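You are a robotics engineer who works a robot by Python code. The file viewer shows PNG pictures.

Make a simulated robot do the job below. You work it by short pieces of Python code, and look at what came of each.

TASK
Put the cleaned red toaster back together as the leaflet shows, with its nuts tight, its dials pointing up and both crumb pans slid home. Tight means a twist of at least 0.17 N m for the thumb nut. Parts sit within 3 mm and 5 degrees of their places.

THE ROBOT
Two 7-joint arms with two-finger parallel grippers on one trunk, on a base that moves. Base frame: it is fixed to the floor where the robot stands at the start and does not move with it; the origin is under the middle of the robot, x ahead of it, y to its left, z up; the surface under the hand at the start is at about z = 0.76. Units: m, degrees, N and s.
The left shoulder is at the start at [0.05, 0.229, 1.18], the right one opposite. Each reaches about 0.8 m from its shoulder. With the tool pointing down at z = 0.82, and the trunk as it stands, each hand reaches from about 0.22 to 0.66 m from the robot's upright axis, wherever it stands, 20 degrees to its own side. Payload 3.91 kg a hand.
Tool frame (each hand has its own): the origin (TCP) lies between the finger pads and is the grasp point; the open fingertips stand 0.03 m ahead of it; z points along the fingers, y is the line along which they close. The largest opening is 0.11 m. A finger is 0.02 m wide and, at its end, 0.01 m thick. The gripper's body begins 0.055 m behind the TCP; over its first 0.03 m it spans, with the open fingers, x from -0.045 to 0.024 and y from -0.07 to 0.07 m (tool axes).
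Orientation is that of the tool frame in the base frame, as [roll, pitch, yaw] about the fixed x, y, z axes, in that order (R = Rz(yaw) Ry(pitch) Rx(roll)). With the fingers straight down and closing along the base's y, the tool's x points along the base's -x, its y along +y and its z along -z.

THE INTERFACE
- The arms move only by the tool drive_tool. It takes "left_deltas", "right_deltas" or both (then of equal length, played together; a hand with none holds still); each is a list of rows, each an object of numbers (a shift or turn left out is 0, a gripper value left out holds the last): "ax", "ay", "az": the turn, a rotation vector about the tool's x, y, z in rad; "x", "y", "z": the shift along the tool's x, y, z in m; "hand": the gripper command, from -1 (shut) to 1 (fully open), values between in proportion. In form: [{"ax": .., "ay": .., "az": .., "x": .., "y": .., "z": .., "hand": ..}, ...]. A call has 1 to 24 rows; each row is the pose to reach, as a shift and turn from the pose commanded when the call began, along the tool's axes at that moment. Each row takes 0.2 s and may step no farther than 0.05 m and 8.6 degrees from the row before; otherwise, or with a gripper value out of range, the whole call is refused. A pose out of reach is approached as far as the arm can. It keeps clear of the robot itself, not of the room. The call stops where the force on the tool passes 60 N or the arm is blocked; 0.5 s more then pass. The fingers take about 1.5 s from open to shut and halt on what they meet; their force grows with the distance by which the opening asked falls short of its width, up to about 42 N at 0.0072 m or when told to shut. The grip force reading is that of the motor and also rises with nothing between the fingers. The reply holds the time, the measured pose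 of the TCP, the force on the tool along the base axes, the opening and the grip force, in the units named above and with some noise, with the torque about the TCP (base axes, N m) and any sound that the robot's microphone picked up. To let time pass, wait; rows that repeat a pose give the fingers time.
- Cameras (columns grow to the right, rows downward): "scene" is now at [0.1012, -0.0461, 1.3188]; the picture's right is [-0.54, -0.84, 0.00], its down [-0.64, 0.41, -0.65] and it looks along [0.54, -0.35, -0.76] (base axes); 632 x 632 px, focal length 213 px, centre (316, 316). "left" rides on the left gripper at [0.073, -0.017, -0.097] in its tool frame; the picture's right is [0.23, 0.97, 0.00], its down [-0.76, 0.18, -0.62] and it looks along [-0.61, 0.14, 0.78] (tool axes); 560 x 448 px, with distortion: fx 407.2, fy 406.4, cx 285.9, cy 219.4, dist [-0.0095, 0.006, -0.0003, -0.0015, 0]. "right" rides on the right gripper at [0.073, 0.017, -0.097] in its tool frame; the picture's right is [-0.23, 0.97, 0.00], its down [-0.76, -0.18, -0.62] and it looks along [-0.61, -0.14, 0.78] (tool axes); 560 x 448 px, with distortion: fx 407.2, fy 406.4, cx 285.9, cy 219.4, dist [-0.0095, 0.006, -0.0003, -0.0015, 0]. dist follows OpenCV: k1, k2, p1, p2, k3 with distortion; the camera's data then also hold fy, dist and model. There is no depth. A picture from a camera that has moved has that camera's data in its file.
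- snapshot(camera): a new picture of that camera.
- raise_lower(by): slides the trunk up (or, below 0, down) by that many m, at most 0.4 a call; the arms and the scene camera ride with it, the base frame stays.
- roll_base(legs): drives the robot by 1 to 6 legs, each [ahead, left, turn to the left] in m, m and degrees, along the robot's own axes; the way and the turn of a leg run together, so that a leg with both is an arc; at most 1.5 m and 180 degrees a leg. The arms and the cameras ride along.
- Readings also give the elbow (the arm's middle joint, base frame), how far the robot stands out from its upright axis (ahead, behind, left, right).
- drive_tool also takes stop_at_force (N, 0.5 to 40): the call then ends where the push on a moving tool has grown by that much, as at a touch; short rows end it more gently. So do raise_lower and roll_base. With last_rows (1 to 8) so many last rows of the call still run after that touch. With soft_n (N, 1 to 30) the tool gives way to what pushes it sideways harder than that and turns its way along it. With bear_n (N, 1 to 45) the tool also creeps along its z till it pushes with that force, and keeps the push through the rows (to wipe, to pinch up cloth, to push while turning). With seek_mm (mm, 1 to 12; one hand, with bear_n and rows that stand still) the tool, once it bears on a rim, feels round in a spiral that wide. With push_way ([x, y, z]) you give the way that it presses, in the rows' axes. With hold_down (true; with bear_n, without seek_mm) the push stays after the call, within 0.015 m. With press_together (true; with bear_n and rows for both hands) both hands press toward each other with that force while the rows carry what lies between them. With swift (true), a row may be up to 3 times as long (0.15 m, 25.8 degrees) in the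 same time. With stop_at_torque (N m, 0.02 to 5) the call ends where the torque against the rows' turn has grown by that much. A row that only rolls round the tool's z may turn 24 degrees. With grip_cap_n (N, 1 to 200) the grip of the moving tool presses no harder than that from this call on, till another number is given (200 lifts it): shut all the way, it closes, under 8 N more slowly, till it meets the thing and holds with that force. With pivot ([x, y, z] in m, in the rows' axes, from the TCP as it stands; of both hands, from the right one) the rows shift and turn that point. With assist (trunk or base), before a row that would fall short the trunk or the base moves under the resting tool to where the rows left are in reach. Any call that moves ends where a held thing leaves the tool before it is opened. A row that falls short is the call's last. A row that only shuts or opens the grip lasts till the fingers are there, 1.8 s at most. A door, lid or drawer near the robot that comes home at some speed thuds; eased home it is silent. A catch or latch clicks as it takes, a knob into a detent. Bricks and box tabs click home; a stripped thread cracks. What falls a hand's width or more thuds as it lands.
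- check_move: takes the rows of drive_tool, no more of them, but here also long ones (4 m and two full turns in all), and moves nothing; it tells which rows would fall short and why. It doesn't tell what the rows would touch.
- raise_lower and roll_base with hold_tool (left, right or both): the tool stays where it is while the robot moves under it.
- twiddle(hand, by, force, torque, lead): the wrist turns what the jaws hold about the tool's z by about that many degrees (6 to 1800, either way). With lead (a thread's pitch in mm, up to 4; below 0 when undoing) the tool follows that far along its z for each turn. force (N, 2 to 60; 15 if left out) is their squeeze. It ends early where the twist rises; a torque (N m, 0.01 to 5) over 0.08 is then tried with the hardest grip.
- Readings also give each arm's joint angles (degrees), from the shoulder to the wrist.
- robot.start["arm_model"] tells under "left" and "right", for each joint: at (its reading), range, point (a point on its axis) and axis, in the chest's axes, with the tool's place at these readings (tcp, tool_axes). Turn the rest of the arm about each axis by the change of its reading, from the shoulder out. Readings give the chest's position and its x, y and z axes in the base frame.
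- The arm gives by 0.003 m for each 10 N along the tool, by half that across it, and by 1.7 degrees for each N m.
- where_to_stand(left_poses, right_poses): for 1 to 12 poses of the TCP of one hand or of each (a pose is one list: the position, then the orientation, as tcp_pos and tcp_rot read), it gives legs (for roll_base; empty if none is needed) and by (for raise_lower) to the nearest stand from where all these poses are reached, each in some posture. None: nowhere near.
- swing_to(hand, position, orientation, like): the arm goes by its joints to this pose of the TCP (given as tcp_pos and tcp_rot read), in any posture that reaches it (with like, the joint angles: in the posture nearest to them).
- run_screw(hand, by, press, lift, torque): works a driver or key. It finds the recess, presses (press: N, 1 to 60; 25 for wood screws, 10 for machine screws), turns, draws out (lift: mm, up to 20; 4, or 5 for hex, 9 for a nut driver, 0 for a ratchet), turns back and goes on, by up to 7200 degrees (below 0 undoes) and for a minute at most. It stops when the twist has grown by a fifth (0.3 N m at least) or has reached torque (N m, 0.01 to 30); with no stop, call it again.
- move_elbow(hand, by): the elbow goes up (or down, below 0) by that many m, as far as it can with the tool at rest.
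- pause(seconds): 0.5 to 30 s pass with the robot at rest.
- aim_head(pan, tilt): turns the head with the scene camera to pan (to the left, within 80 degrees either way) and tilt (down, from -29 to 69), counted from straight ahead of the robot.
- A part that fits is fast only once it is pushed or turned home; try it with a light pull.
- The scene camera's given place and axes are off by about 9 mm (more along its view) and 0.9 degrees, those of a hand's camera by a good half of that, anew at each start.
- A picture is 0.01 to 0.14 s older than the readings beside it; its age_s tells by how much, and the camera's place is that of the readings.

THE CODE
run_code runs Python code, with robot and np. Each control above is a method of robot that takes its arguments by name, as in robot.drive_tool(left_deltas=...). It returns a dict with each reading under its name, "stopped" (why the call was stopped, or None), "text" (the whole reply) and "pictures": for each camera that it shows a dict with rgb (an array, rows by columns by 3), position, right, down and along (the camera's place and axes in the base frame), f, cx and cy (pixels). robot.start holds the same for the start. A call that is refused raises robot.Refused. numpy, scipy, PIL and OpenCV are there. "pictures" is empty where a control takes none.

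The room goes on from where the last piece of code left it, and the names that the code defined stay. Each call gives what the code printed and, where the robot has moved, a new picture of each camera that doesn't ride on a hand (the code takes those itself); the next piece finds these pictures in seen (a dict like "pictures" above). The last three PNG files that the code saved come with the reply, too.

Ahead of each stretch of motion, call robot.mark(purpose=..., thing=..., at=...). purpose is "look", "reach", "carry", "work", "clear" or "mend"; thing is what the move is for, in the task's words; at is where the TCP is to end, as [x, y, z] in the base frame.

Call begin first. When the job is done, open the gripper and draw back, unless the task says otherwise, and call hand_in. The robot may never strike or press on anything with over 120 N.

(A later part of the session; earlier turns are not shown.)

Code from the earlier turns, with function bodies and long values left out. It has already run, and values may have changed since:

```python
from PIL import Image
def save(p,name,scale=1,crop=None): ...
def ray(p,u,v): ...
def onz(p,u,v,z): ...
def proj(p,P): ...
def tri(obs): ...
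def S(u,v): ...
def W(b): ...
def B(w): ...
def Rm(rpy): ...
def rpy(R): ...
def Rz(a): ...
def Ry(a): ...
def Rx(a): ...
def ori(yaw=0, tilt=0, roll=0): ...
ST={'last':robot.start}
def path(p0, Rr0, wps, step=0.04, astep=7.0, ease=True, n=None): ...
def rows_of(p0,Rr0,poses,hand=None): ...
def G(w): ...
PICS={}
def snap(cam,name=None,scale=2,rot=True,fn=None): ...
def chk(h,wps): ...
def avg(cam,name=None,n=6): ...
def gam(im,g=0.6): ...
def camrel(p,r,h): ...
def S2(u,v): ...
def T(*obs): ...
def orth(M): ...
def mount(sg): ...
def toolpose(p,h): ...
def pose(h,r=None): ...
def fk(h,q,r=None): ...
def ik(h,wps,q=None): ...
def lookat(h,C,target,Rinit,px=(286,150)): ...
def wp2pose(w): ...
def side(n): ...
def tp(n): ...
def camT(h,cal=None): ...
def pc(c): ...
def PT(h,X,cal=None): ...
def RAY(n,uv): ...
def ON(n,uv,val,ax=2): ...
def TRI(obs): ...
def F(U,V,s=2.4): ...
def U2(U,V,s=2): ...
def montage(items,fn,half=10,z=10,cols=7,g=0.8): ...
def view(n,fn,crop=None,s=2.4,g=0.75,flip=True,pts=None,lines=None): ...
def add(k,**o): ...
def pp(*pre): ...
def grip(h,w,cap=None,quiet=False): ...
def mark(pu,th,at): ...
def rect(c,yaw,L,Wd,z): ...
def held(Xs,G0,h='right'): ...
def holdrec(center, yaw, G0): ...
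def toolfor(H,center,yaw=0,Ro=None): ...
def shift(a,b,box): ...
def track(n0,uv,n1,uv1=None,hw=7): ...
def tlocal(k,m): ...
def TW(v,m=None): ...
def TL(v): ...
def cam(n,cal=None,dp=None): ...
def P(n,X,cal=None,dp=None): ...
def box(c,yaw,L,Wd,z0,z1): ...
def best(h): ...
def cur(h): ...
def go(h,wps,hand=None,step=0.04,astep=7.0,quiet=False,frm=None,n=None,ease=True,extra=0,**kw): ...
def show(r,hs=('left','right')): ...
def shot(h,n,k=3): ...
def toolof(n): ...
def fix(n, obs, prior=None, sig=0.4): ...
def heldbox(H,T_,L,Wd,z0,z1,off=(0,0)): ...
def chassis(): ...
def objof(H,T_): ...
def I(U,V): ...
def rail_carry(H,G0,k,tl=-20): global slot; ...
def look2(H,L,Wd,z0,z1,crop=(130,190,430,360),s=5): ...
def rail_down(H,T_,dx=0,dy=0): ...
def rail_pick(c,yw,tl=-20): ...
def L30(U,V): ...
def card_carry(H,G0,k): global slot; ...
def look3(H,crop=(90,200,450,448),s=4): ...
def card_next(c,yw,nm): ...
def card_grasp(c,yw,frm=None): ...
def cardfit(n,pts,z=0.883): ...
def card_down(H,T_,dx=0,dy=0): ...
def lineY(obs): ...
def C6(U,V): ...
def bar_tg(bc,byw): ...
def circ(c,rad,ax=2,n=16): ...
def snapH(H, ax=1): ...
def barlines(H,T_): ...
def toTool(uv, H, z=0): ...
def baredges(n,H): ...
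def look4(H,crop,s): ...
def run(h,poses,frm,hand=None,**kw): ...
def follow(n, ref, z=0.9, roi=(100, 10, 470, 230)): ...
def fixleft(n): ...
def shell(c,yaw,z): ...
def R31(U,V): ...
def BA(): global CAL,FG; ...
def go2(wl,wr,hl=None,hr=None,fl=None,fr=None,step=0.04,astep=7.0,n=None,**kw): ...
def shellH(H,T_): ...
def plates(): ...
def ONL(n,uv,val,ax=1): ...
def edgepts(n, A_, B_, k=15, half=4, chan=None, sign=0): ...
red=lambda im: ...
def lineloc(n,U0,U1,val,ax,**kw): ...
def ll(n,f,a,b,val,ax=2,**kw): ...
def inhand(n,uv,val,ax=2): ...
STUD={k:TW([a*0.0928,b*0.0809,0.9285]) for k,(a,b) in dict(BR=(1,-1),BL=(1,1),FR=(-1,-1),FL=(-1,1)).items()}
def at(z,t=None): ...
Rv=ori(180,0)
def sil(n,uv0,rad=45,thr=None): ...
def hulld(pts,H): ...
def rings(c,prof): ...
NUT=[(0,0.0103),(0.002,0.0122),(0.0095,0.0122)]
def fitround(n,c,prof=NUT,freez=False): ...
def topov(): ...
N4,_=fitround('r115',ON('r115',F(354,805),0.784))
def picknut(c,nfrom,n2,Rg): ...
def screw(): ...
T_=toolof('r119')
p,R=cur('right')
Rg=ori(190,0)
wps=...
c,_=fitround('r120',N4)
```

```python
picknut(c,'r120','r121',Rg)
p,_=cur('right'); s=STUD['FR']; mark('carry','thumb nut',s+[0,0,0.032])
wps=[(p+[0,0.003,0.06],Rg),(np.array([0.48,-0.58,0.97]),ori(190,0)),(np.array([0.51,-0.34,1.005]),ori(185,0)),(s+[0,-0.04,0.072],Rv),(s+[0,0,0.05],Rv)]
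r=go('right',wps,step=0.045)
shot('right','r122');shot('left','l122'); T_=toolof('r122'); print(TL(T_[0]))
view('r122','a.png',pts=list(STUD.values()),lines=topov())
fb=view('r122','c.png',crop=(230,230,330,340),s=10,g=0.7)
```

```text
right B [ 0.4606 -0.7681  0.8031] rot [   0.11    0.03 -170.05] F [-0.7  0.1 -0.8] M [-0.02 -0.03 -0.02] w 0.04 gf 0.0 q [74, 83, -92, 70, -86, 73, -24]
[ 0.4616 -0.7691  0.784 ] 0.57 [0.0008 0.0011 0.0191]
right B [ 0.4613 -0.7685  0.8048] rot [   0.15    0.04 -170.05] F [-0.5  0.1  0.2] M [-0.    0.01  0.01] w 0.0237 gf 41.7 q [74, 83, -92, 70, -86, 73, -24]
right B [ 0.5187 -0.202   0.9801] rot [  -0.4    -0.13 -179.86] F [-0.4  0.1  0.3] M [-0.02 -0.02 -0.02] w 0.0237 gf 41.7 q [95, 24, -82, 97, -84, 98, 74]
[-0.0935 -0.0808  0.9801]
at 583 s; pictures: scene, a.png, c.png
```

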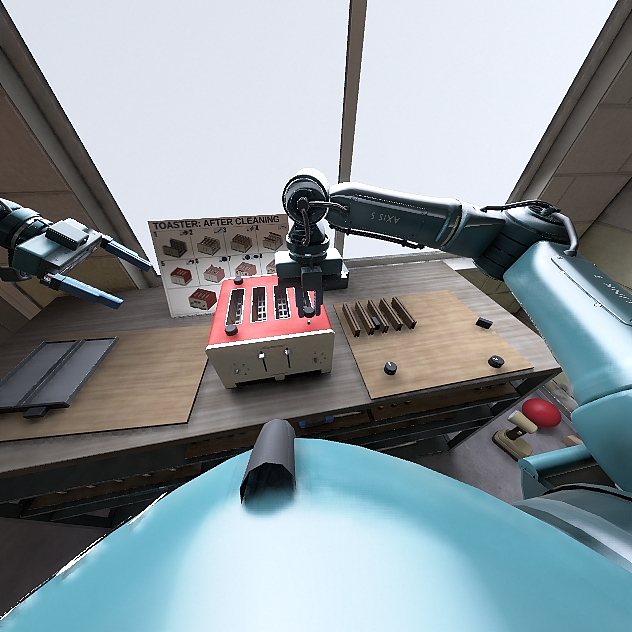

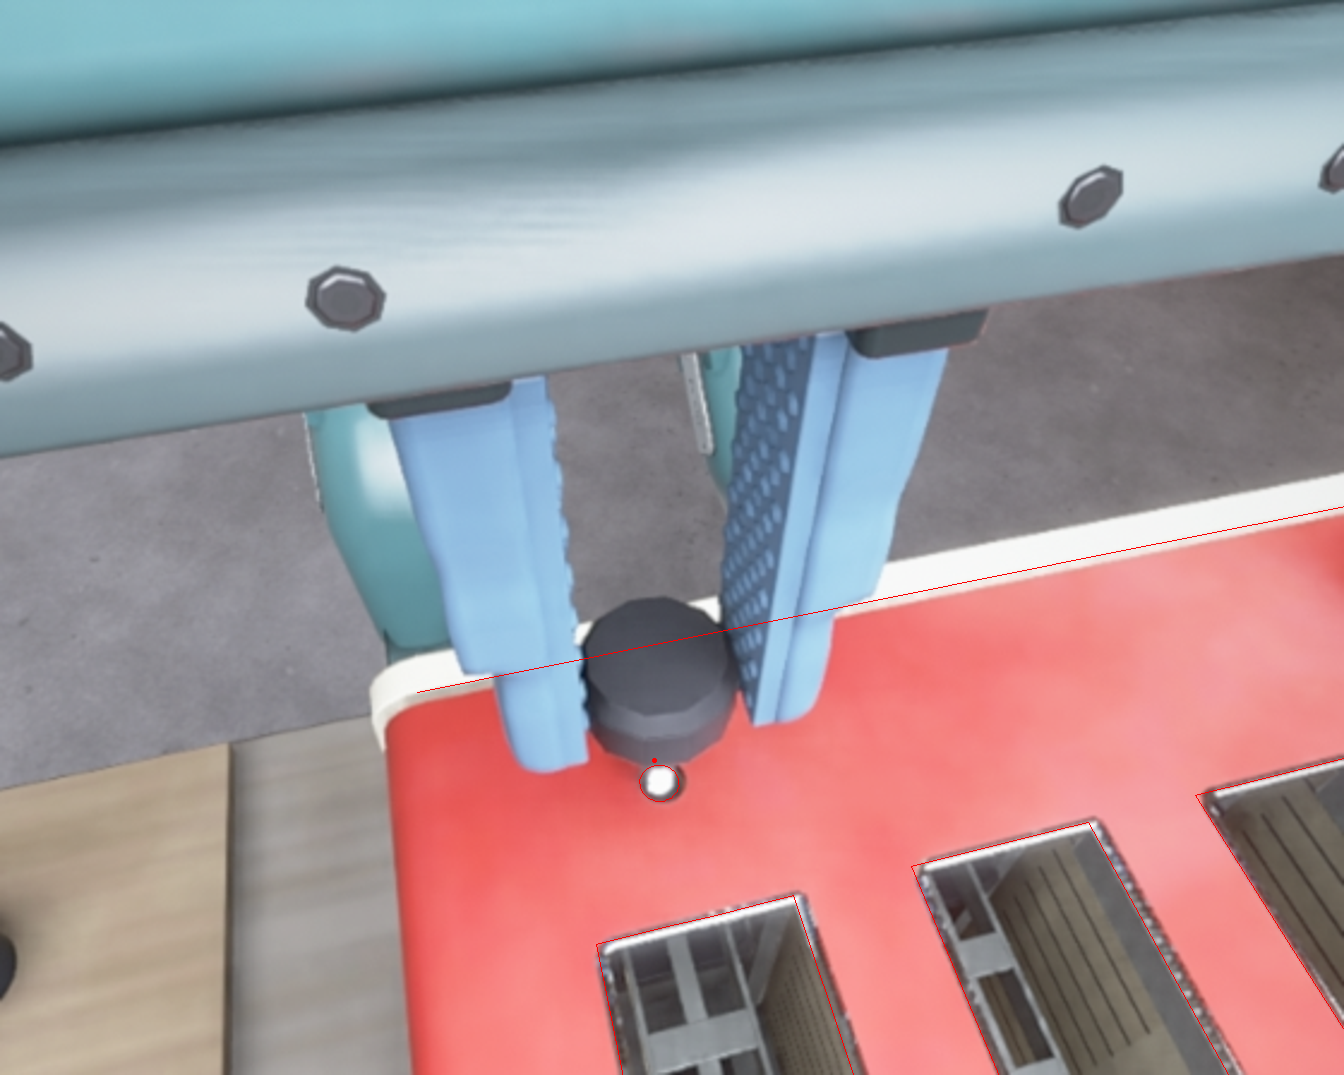

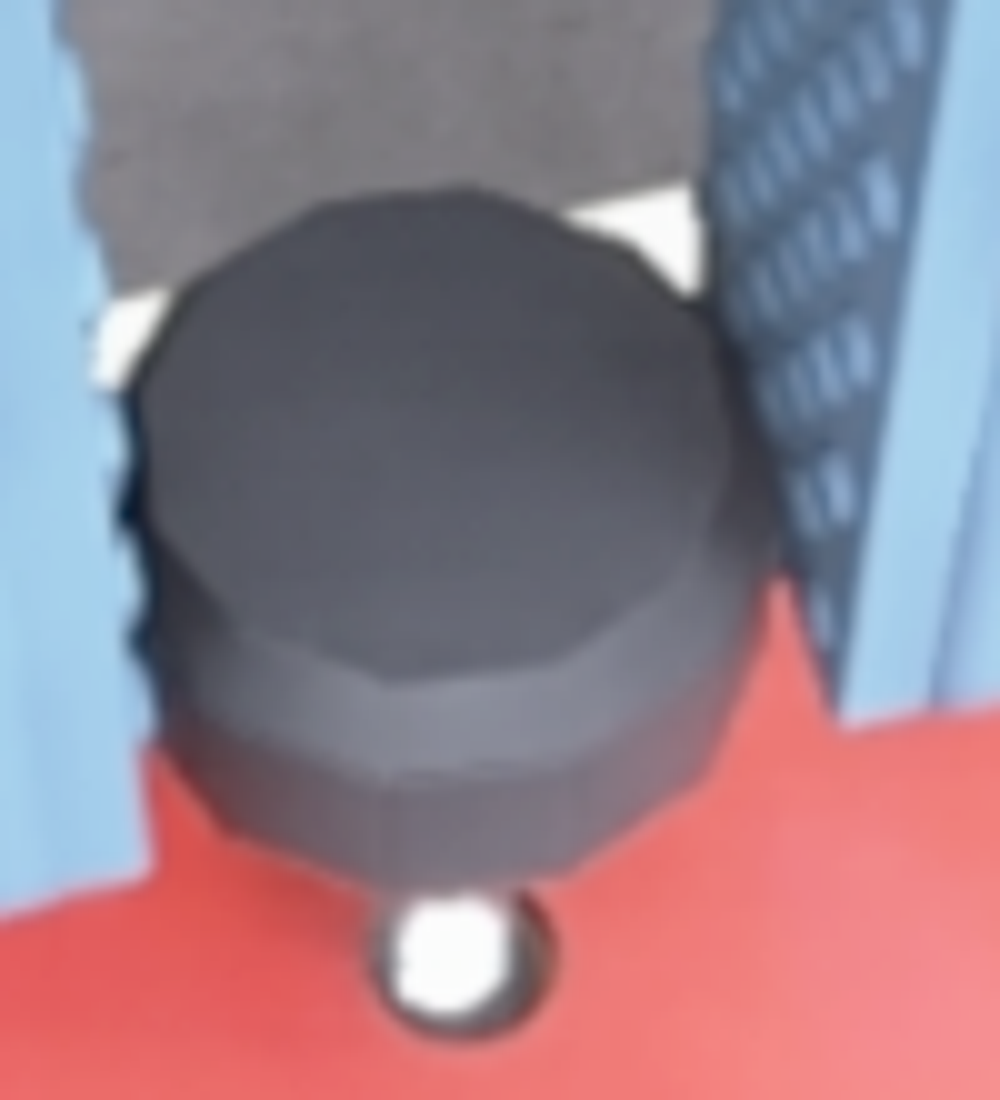

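```python
tgt=TW([-0.0926,-0.0804,0])
r=run('right',[(at(z),Rv) for z in (0.974,0.968,0.964,0.961,0.958,0.955,0.952)],T_,stop_at_force=4)
shot('right','r123');shot('left','l123'); T_=toolof('r123'); print(TL(T_[0]))
view('r123','c.png',lines=topov())
if r['stopped'] and T_[0][2]<0.9625:
    mark('work','thumb nut',at(0.957))
    screw()
    shot('right','r124');shot('left','l124'); T_=toolof('r124'); print(TL(T_[0]))
    view('r124','a.png')
    view('l124','b.png',crop=(130,230,450,380),s=4)
```

```text
STOPPED: stopped in row 6 (right hand): the force on the tool changed by as much as was asked; the commanded pose now lies on the row's line, as far along as the tool got
right B [ 0.5195 -0.2018  0.9607] rot [   0.09    0.18 -179.84] F [-1.6  2.8  1.2] M [0.03 0.04 0.  ] w 0.0237 gf 42.2 q [93, 24, -84, 98, -86, 97, 74]
  > stopped in row 6 (right hand): the force on the tool changed by as much as was asked; the commanded pose now lies on the row's line, as far along as the tool got
[-0.0926 -0.0807  0.9607]
right B [ 0.5191 -0.202   0.9576] rot [ 0.44 -0.08 99.07] F [ 0.   1.  -0.7] M [-0.02  0.01  0.  ] w 0.038 gf 0.0 q [87, 23, -77, 98, -91, 102, 155]
  > fingers rolled: 1160.0
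  > strokes: 7
STOPPED: the twist at the wrist rose to the torque asked for
right B [ 0.5192 -0.2027  0.957 ] rot [  0.09  -0.38 144.39] F [0.3 0.3 0.6] M [-0.01 -0.03  0.03] w 0.0384 gf 0.2 q [86, 23, -76, 98, -91, 102, 110]
  > fingers rolled: 310.0
  > strokes: 4
  > stopped: the twist at the wrist rose to the torque asked for
total 1470.0
[-0.093  -0.0815  0.957 ]
at 687 s; pictures: scene, c.png, a.png, b.png
```

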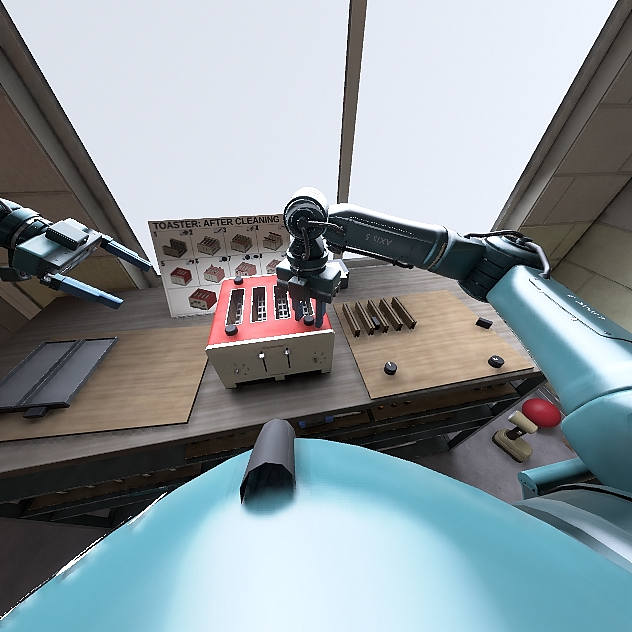

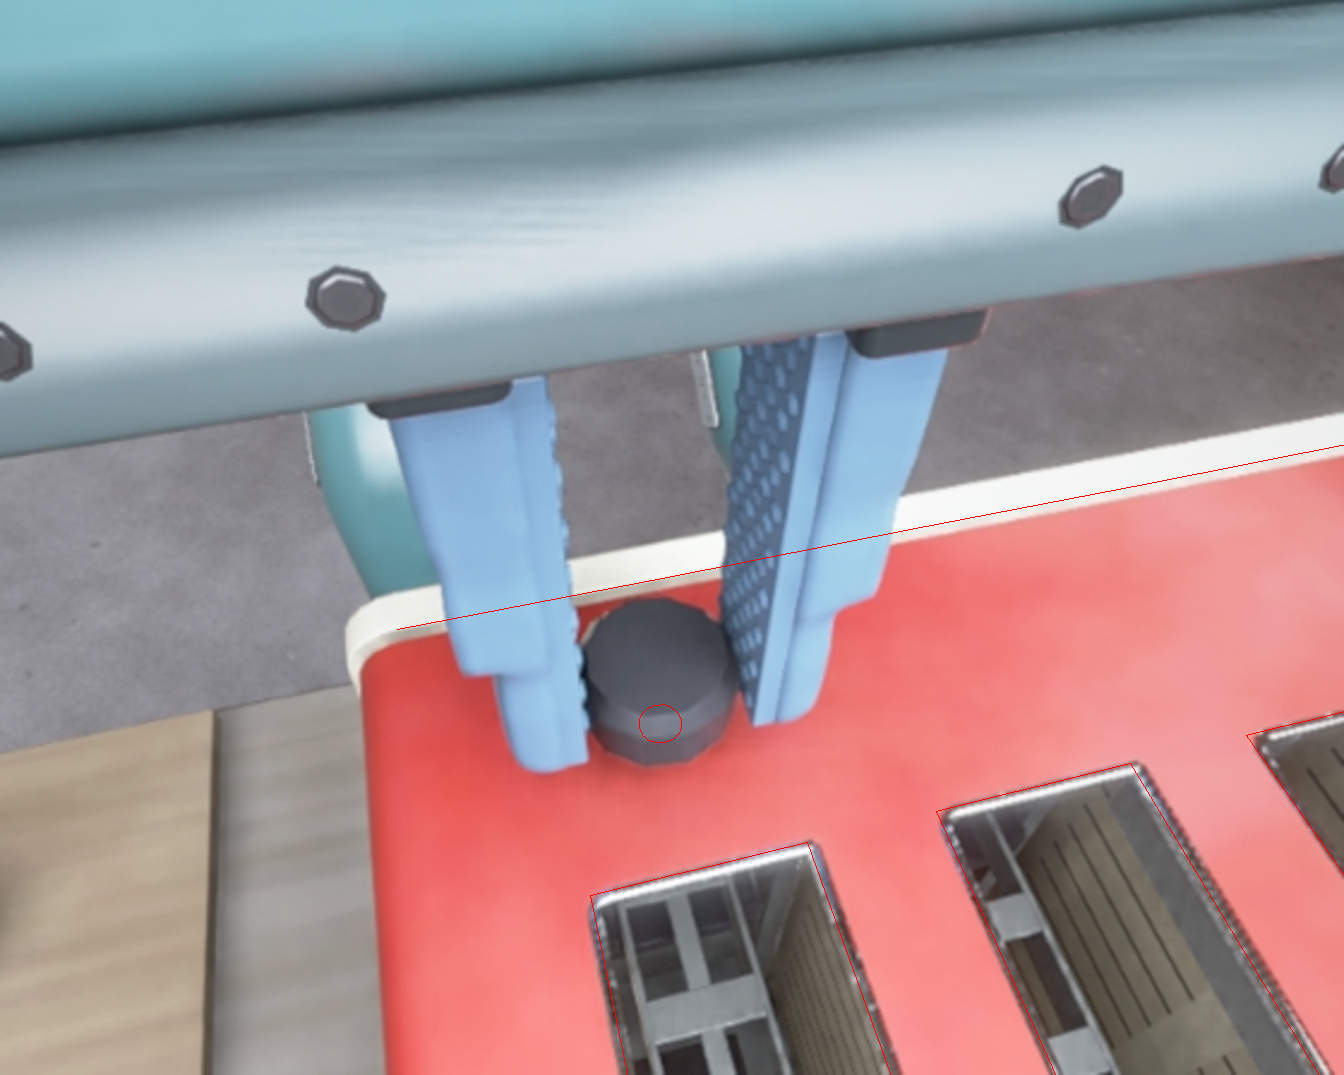

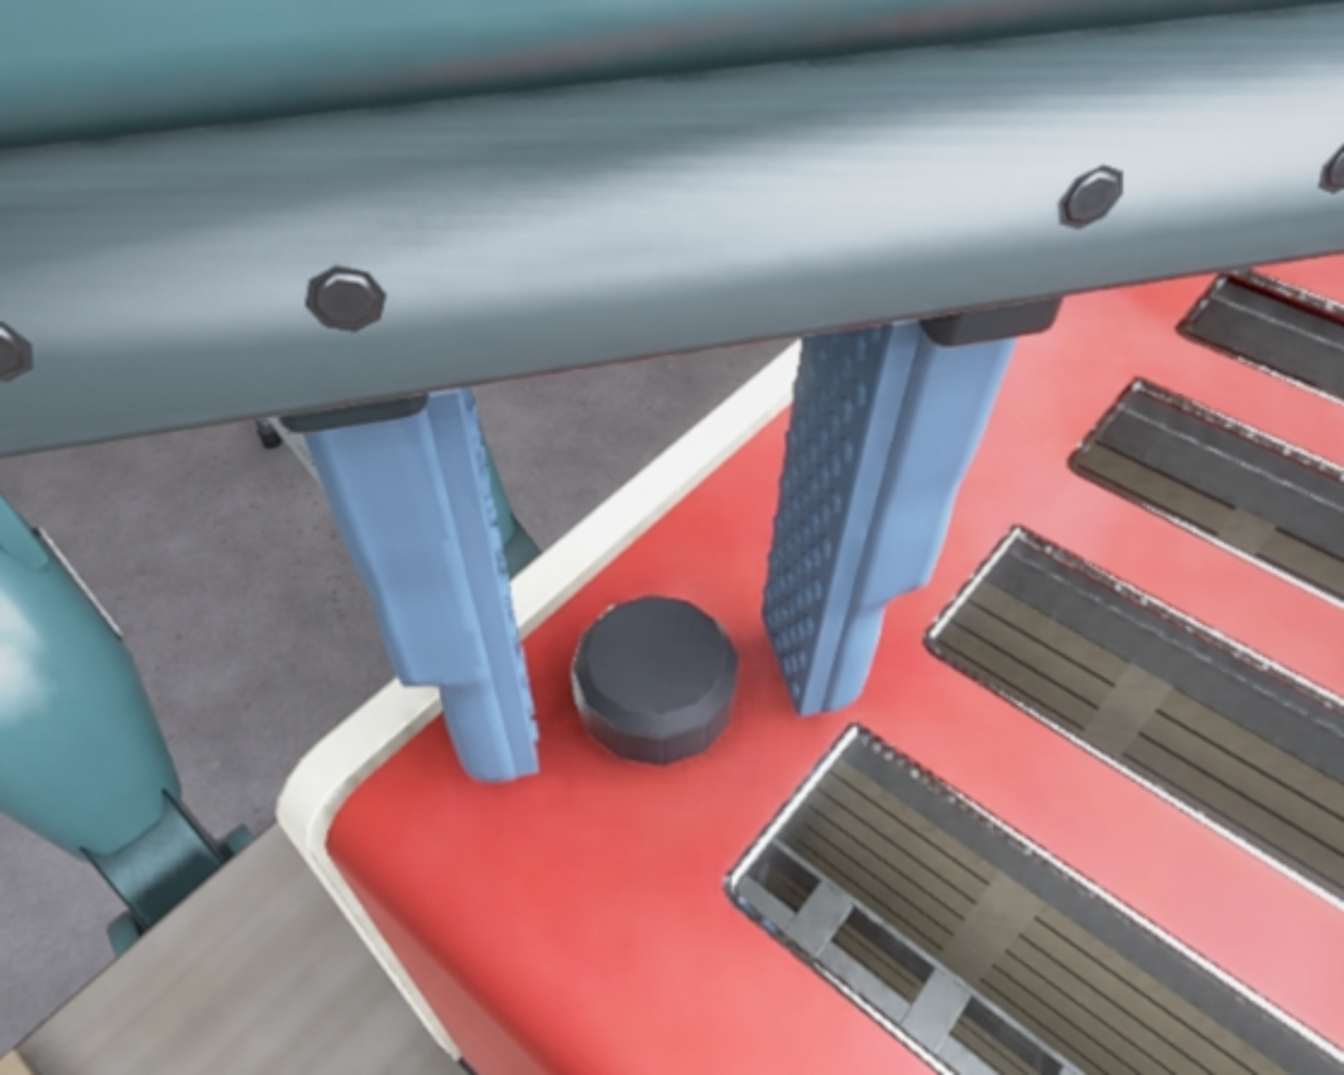

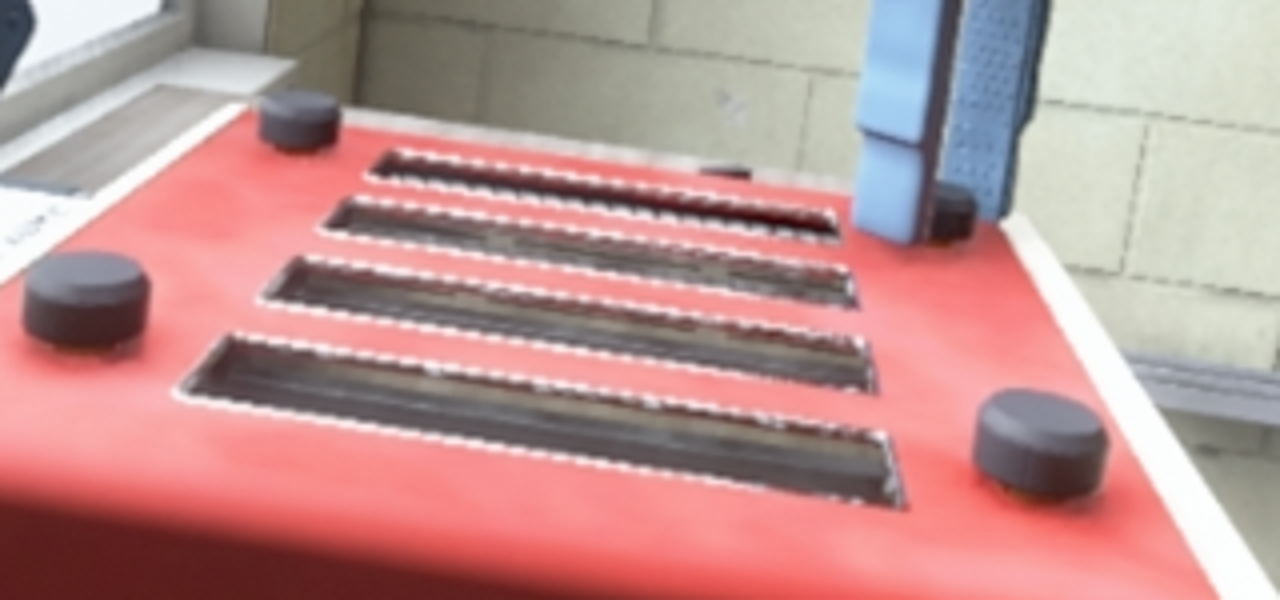

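```python
cand=[]
for n in PICS:
    if n[0] not in 'lr': continue
    try: o,C_=cam(n)
    except Exception: continue
    X=TW([-0.128,0,0.84]); v=(X-o)@C_
    if v[2]<0.05 or TL(o)[0]>-0.14: continue
    uv=P(n,X)[0]
    if 0<uv[0]<560 and 0<uv[1]<330: cand.append((n,np.round(TL(o),3),np.round(uv)))
for c_ in cand: print(c_)
view('l1','a.png'); view('r0','b.png')
s_=np.mean([robot.snapshot(camera='scene')['pictures']['scene']['rgb'].astype(float) for i in range(6)],0).astype(np.uint8)
Image.fromarray(gam(s_,0.7)).crop((195,325,345,405)).resize((1350,720),Image.BICUBIC).save('c.png')
```

```text
('l1', array([-0.226, -0.081,  1.164]), array([360.,  80.]))
('r0', array([-0.293, -0.117,  1.231]), array([377., 116.]))
at 687 s; pictures: a.png, b.png, c.png
```

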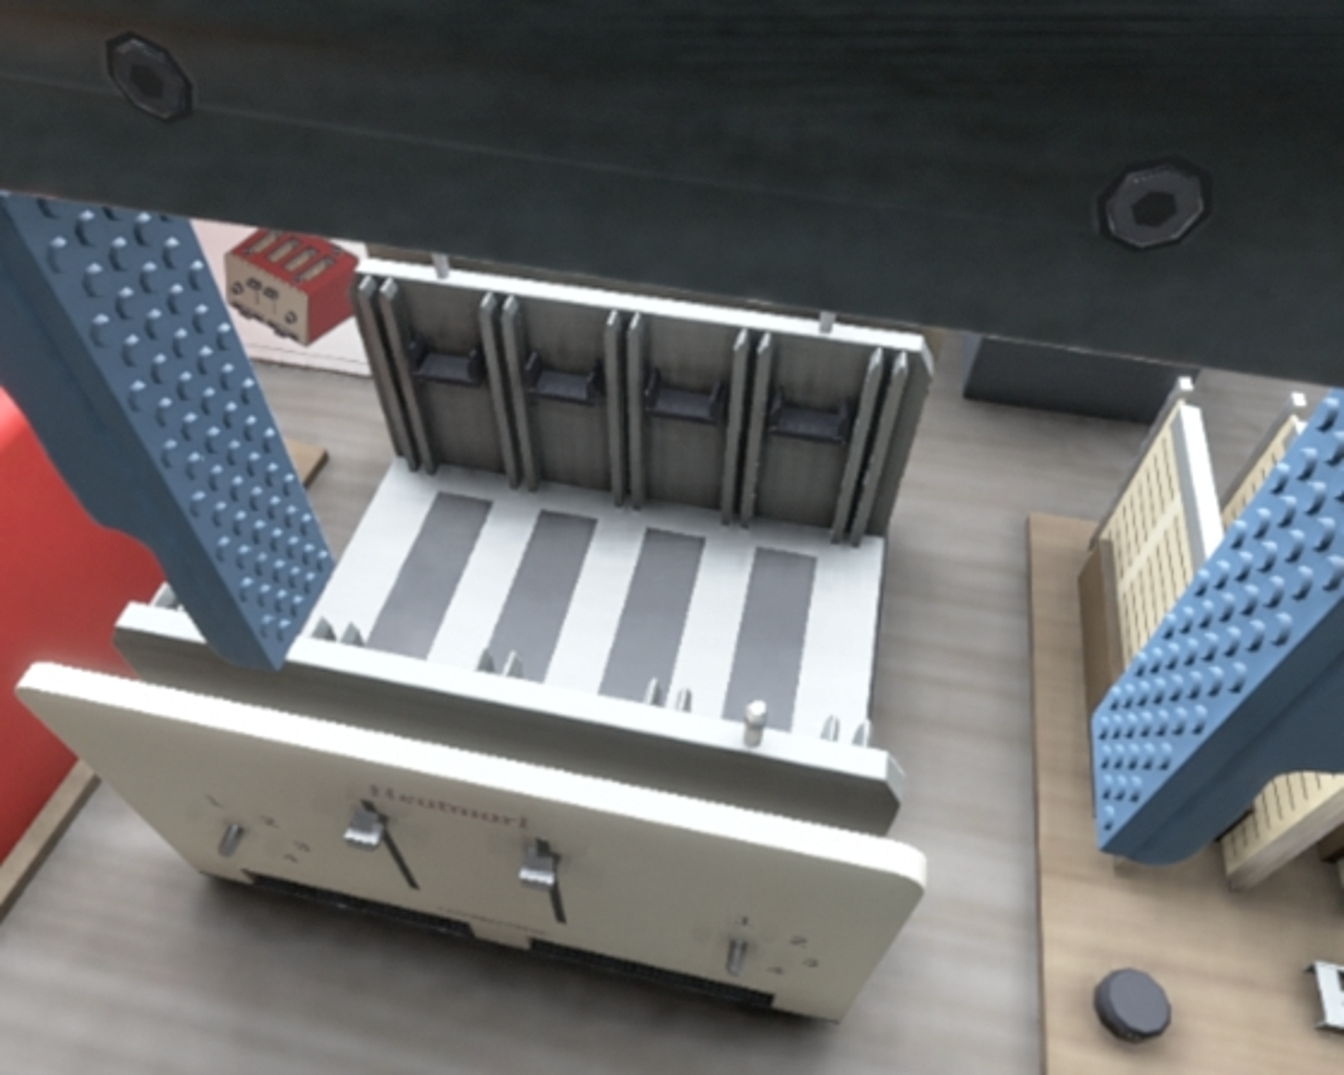

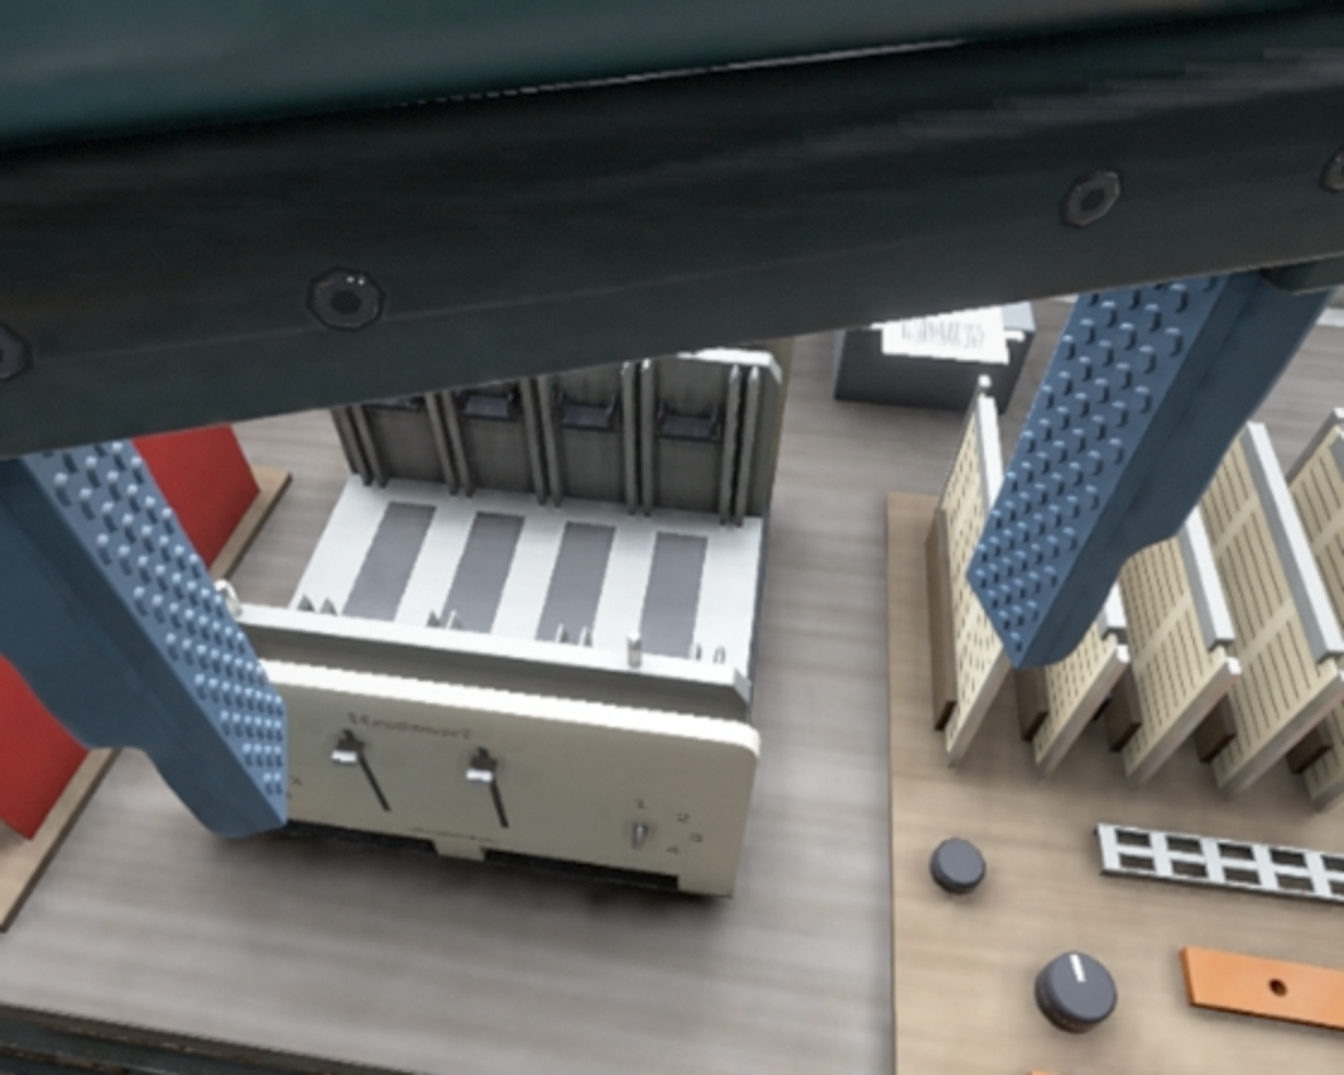

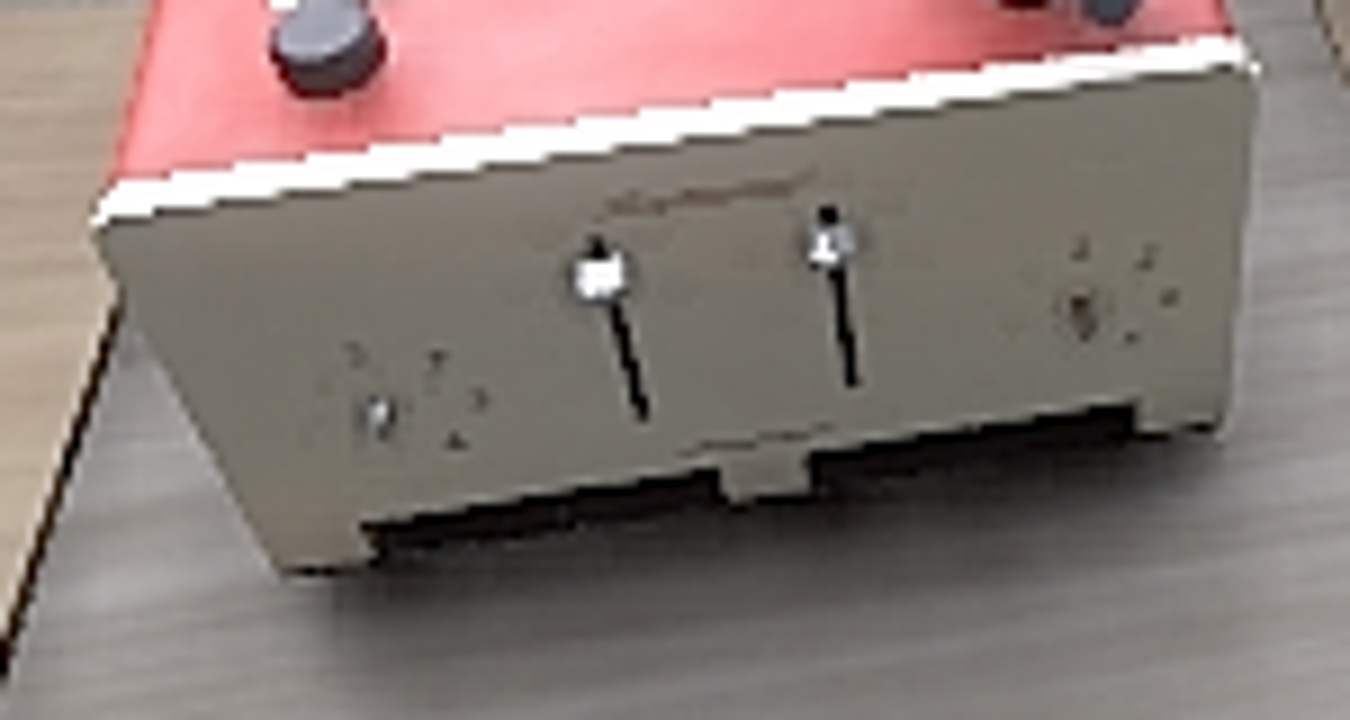

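```python
fa=view('l1','a.png',crop=(70,310,250,410),s=7.5,g=0.8)
fb=view('l1','b.png',crop=(200,335,365,435),s=8,g=0.8)
fc=view('r0','c.png',crop=(120,290,320,385),s=6.75,g=0.8)
```

```text
at 687 s; pictures: a.png, b.png, c.png
```

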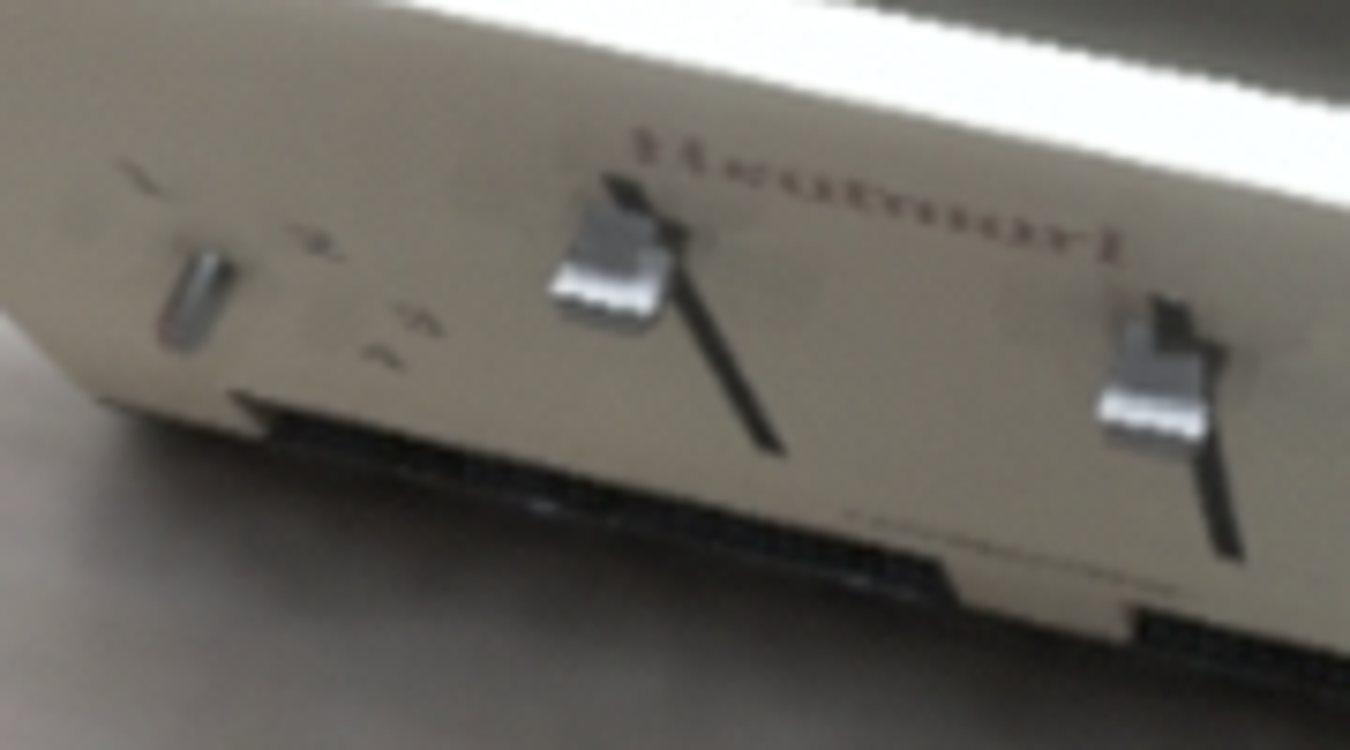

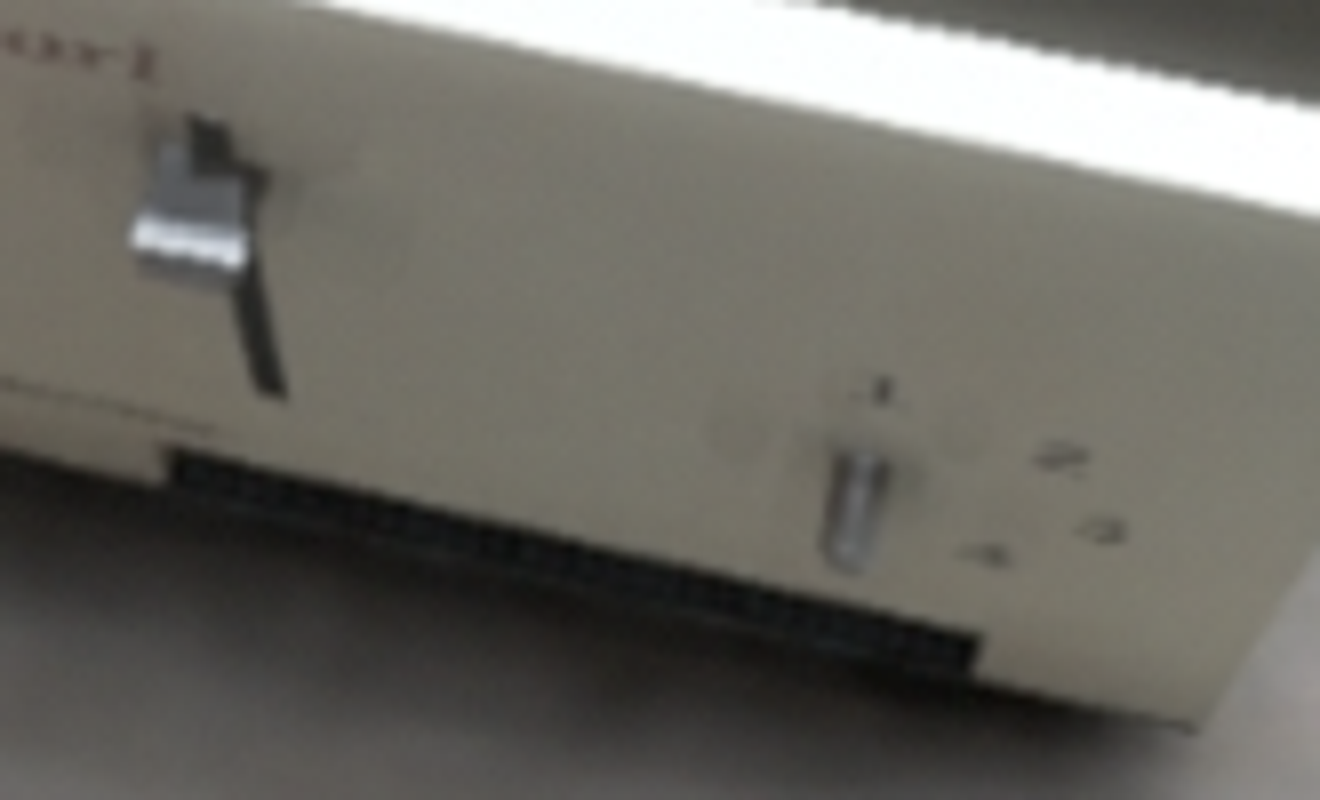

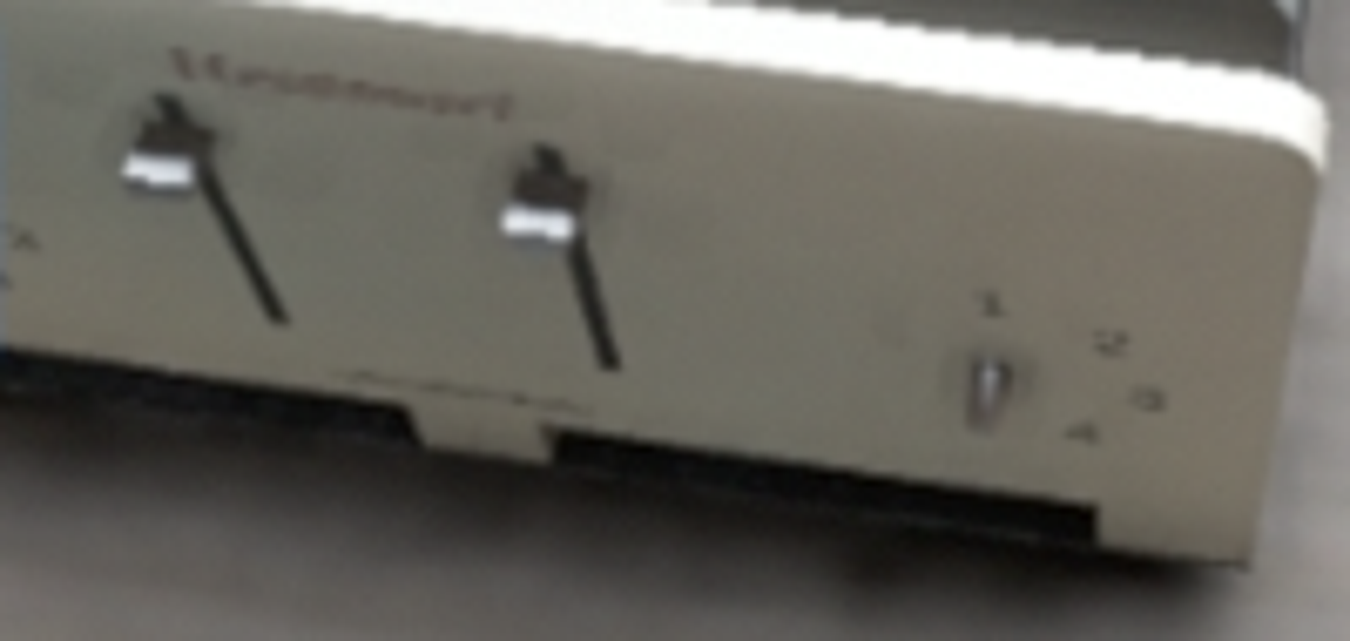

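```python
def tl(obs):
    X,e=TRI(obs); return np.round(TL(X),4),e
print('slotR bot',tl({'l1':fb(272,398),'r0':fc(611,369)}))
print('slotR top',tl({'l1':fb(208,120),'r0':fc(546,148)}))
print('slotL bot',tl({'l1':fa(773,454),'r0':fc(278,321)}))
print('3',tl({'l1':fb(1103,530),'r0':fc(1148,400)}))
print('open R tr',tl({'l1':fb(984,636),'r0':fc(1097,505)}))
print('open R tl',tl({'l1':fb(163,443),'r0':fc(547,427)}))
print('shaft tip',tl({'l1':fb(846,562),'r0':fc(984,418)}))
print('tabR',tl({'l1':fb(188,250),'r0':fc(538,227)}))
print('tabL',tl({'l1':fa(604,303),'r0':fc(158,177)}))
for x in (-0.127,-0.128):
  print(x)
  for nm,n,uv in [('shaftR base','l1',fb(862,462)),('shaftR base','r0',fc(993,372)),('shaftL base','l1',fa(212,265)),('1','r0',fc(990,303)),('3','r0',fc(1148,400)),('3','l1',fb(1103,530)),('tabR base','r0',fc(551,176)),('open R tr','r0',fc(1097,505)),('open R br','r0',fc(1097,543)),('open R tl','r0',fc(547,427)),('open R bl','r0',fc(549,464)),('open L tr','r0',fc(408,405)),('open L tl','l1',fa(228,391)),('open L bl','l1',fa(265,440)),('corner','r0',fc(1247,567))]:
    print('  ',nm,n,ONL(n,uv,x,0))
# dials and knobs
items=[]
for nm,X in (('dA',[0.465,-0.40,0.79]),('dB',[0.445,-0.69,0.79]),('kA',[0.565,-0.765,0.785]),('kB',[0.615,-0.423,0.785])):
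    X=np.array(X); L=[]
    for n in PICS:
        if n[0] not in 'lr': continue
        try: o,C_=cam(n)
        except Exception: continue
        v=(X-o)@C_
        if v[2]<0.05: continue
        uv=P(n,X)[0]
        if 15<uv[0]<545 and 10<uv[1]<290 and np.linalg.norm(X-o)<0.5: L.append((round(np.linalg.norm(X-o),2),n))
    print(nm,sorted(L))
```

```text
slotR bot (array([-0.129 , -0.0271,  0.8191]), {'l1': array([ 0., -0.]), 'r0': array([-0.,  0.])})
slotR top (array([-0.1269, -0.0261,  0.8889]), {'l1': array([ 0.3, -0.1]), 'r0': array([-0.2,  0.1])})
slotL bot (array([-0.1289,  0.0267,  0.8193]), {'l1': array([ 0.4, -0. ]), 'r0': array([-0.3,  0. ])})
3 (array([-0.1281, -0.1113,  0.8345]), {'l1': array([ 0.2, -0.1]), 'r0': array([-0.1,  0.1])})
open R tr (array([-0.128 , -0.1044,  0.7886]), {'l1': array([-0.,  0.]), 'r0': array([ 0., -0.])})
open R tl (array([-0.1264, -0.011 ,  0.7836]), {'l1': array([-0.2,  0. ]), 'r0': array([ 0.1, -0. ])})
shaft tip (array([-0.1386, -0.0878,  0.8443]), {'l1': array([-0.4,  0.2]), 'r0': array([ 0.3, -0.2])})
tabR (array([-0.1374, -0.0272,  0.8861]), {'l1': array([ 0.1, -0. ]), 'r0': array([-0.1,  0. ])})
tabL (array([-0.1376,  0.0265,  0.8858]), {'l1': array([0.3, 0. ]), 'r0': array([-0.2, -0. ])})
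-0.127
   shaftR base l1 [-0.127  -0.0876  0.8355]
   shaftR base r0 [-0.127  -0.0875  0.834 ]
   shaftL base l1 [-0.127   0.0906  0.835 ]
   1 r0 [-0.127  -0.0873  0.8585]
   3 r0 [-0.127  -0.1112  0.8317]
   3 l1 [-0.127  -0.1117  0.8313]
   tabR base r0 [-0.127  -0.0254  0.8803]
   open R tr r0 [-0.127  -0.1043  0.7859]
   open R br r0 [-0.127  -0.1047  0.7686]
   open R tl r0 [-0.127  -0.0116  0.7853]
   open R bl r0 [-0.127  -0.0095  0.7682]
   open L tr r0 [-0.127   0.0123  0.7861]
   open L tl l1 [-0.127   0.1064  0.7861]
   open L bl l1 [-0.127   0.108   0.7674]
   corner r0 [-0.127  -0.1301  0.7675]
-0.128
   shaftR base l1 [-0.128  -0.0875  0.8388]
   shaftR base r0 [-0.128  -0.0877  0.8364]
   shaftL base l1 [-0.128   0.0889  0.8383]
   1 r0 [-0.128  -0.0875  0.8607]
   3 r0 [-0.128  -0.1112  0.8341]
   3 l1 [-0.128  -0.1114  0.8347]
   tabR base r0 [-0.128  -0.026   0.8824]
   open R tr r0 [-0.128  -0.1044  0.7886]
   open R br r0 [-0.128  -0.1047  0.7714]
   open R tl r0 [-0.128  -0.0122  0.7879]
   open R bl r0 [-0.128  -0.0102  0.771 ]
   open L tr r0 [-0.128   0.0115  0.7888]
   open L tl l1 [-0.128   0.1045  0.7899]
   open L bl l1 [-0.128   0.1061  0.7714]
   corner r0 [-0.128  -0.1301  0.7703]
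dA [(np.float64(0.17), 'r102'), (np.float64(0.17), 'r103'), (np.float64(0.24), 'r101'), (np.float64(0.34), 'r82'), (np.float64(0.45), 'r31'), (np.float64(0.46), 'r2'), (np.float64(0.47), 'r7'), (np.float64(0.49), 'r0')]
dB [(np.float64(0.17), 'r121'), (np.float64(0.2), 'r109'), (np.float64(0.2), 'r110'), (np.float64(0.22), 'r120'), (np.float64(0.24), 'r108'), (np.float64(0.24), 'r115'), (np.float64(0.32), 'r3'), (np.float64(0.42), 'r2')]
kA [(np.float64(0.29), 'r3'), (np.float64(0.5), 'r2')]
kB [(np.float64(0.28), 'r40'), (np.float64(0.28), 'r50'), (np.float64(0.29), 'r60'), (np.float64(0.31), 'r70'), (np.float64(0.33), 'r30'), (np.float64(0.35), 'r82'), (np.float64(0.42), 'r31'), (np.float64(0.49), 'l1')]
at 687 s; pictures: none, as the robot has not moved
```

```python
dA=np.array([0.465,-0.40,0.785]);dB=np.array([0.445,-0.69,0.785]);kA=np.array([0.565,-0.765,0.78]);kB=np.array([0.615,-0.423,0.78])
it=[('dA',n,P(n,dA)[0]) for n in ('r102','r103','r82','r104')]+[('dB',n,P(n,dB)[0]) for n in ('r121','r109','r120','r115')]
montage(it,'a.png',half=55,z=3,cols=4,g=0.6)
it=[('kA',n,P(n,kA)[0]) for n in ('r3','r2')]+[('kB',n,P(n,kB)[0]) for n in ('r40','r50','r60','r70','r30','r82')]
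montage(it,'b.png',half=42,z=4,cols=4,g=0.6)
view('r113','c.png',crop=(380,100,560,260),s=7)
```

```text
at 687 s; pictures: a.png, b.png, c.png
```

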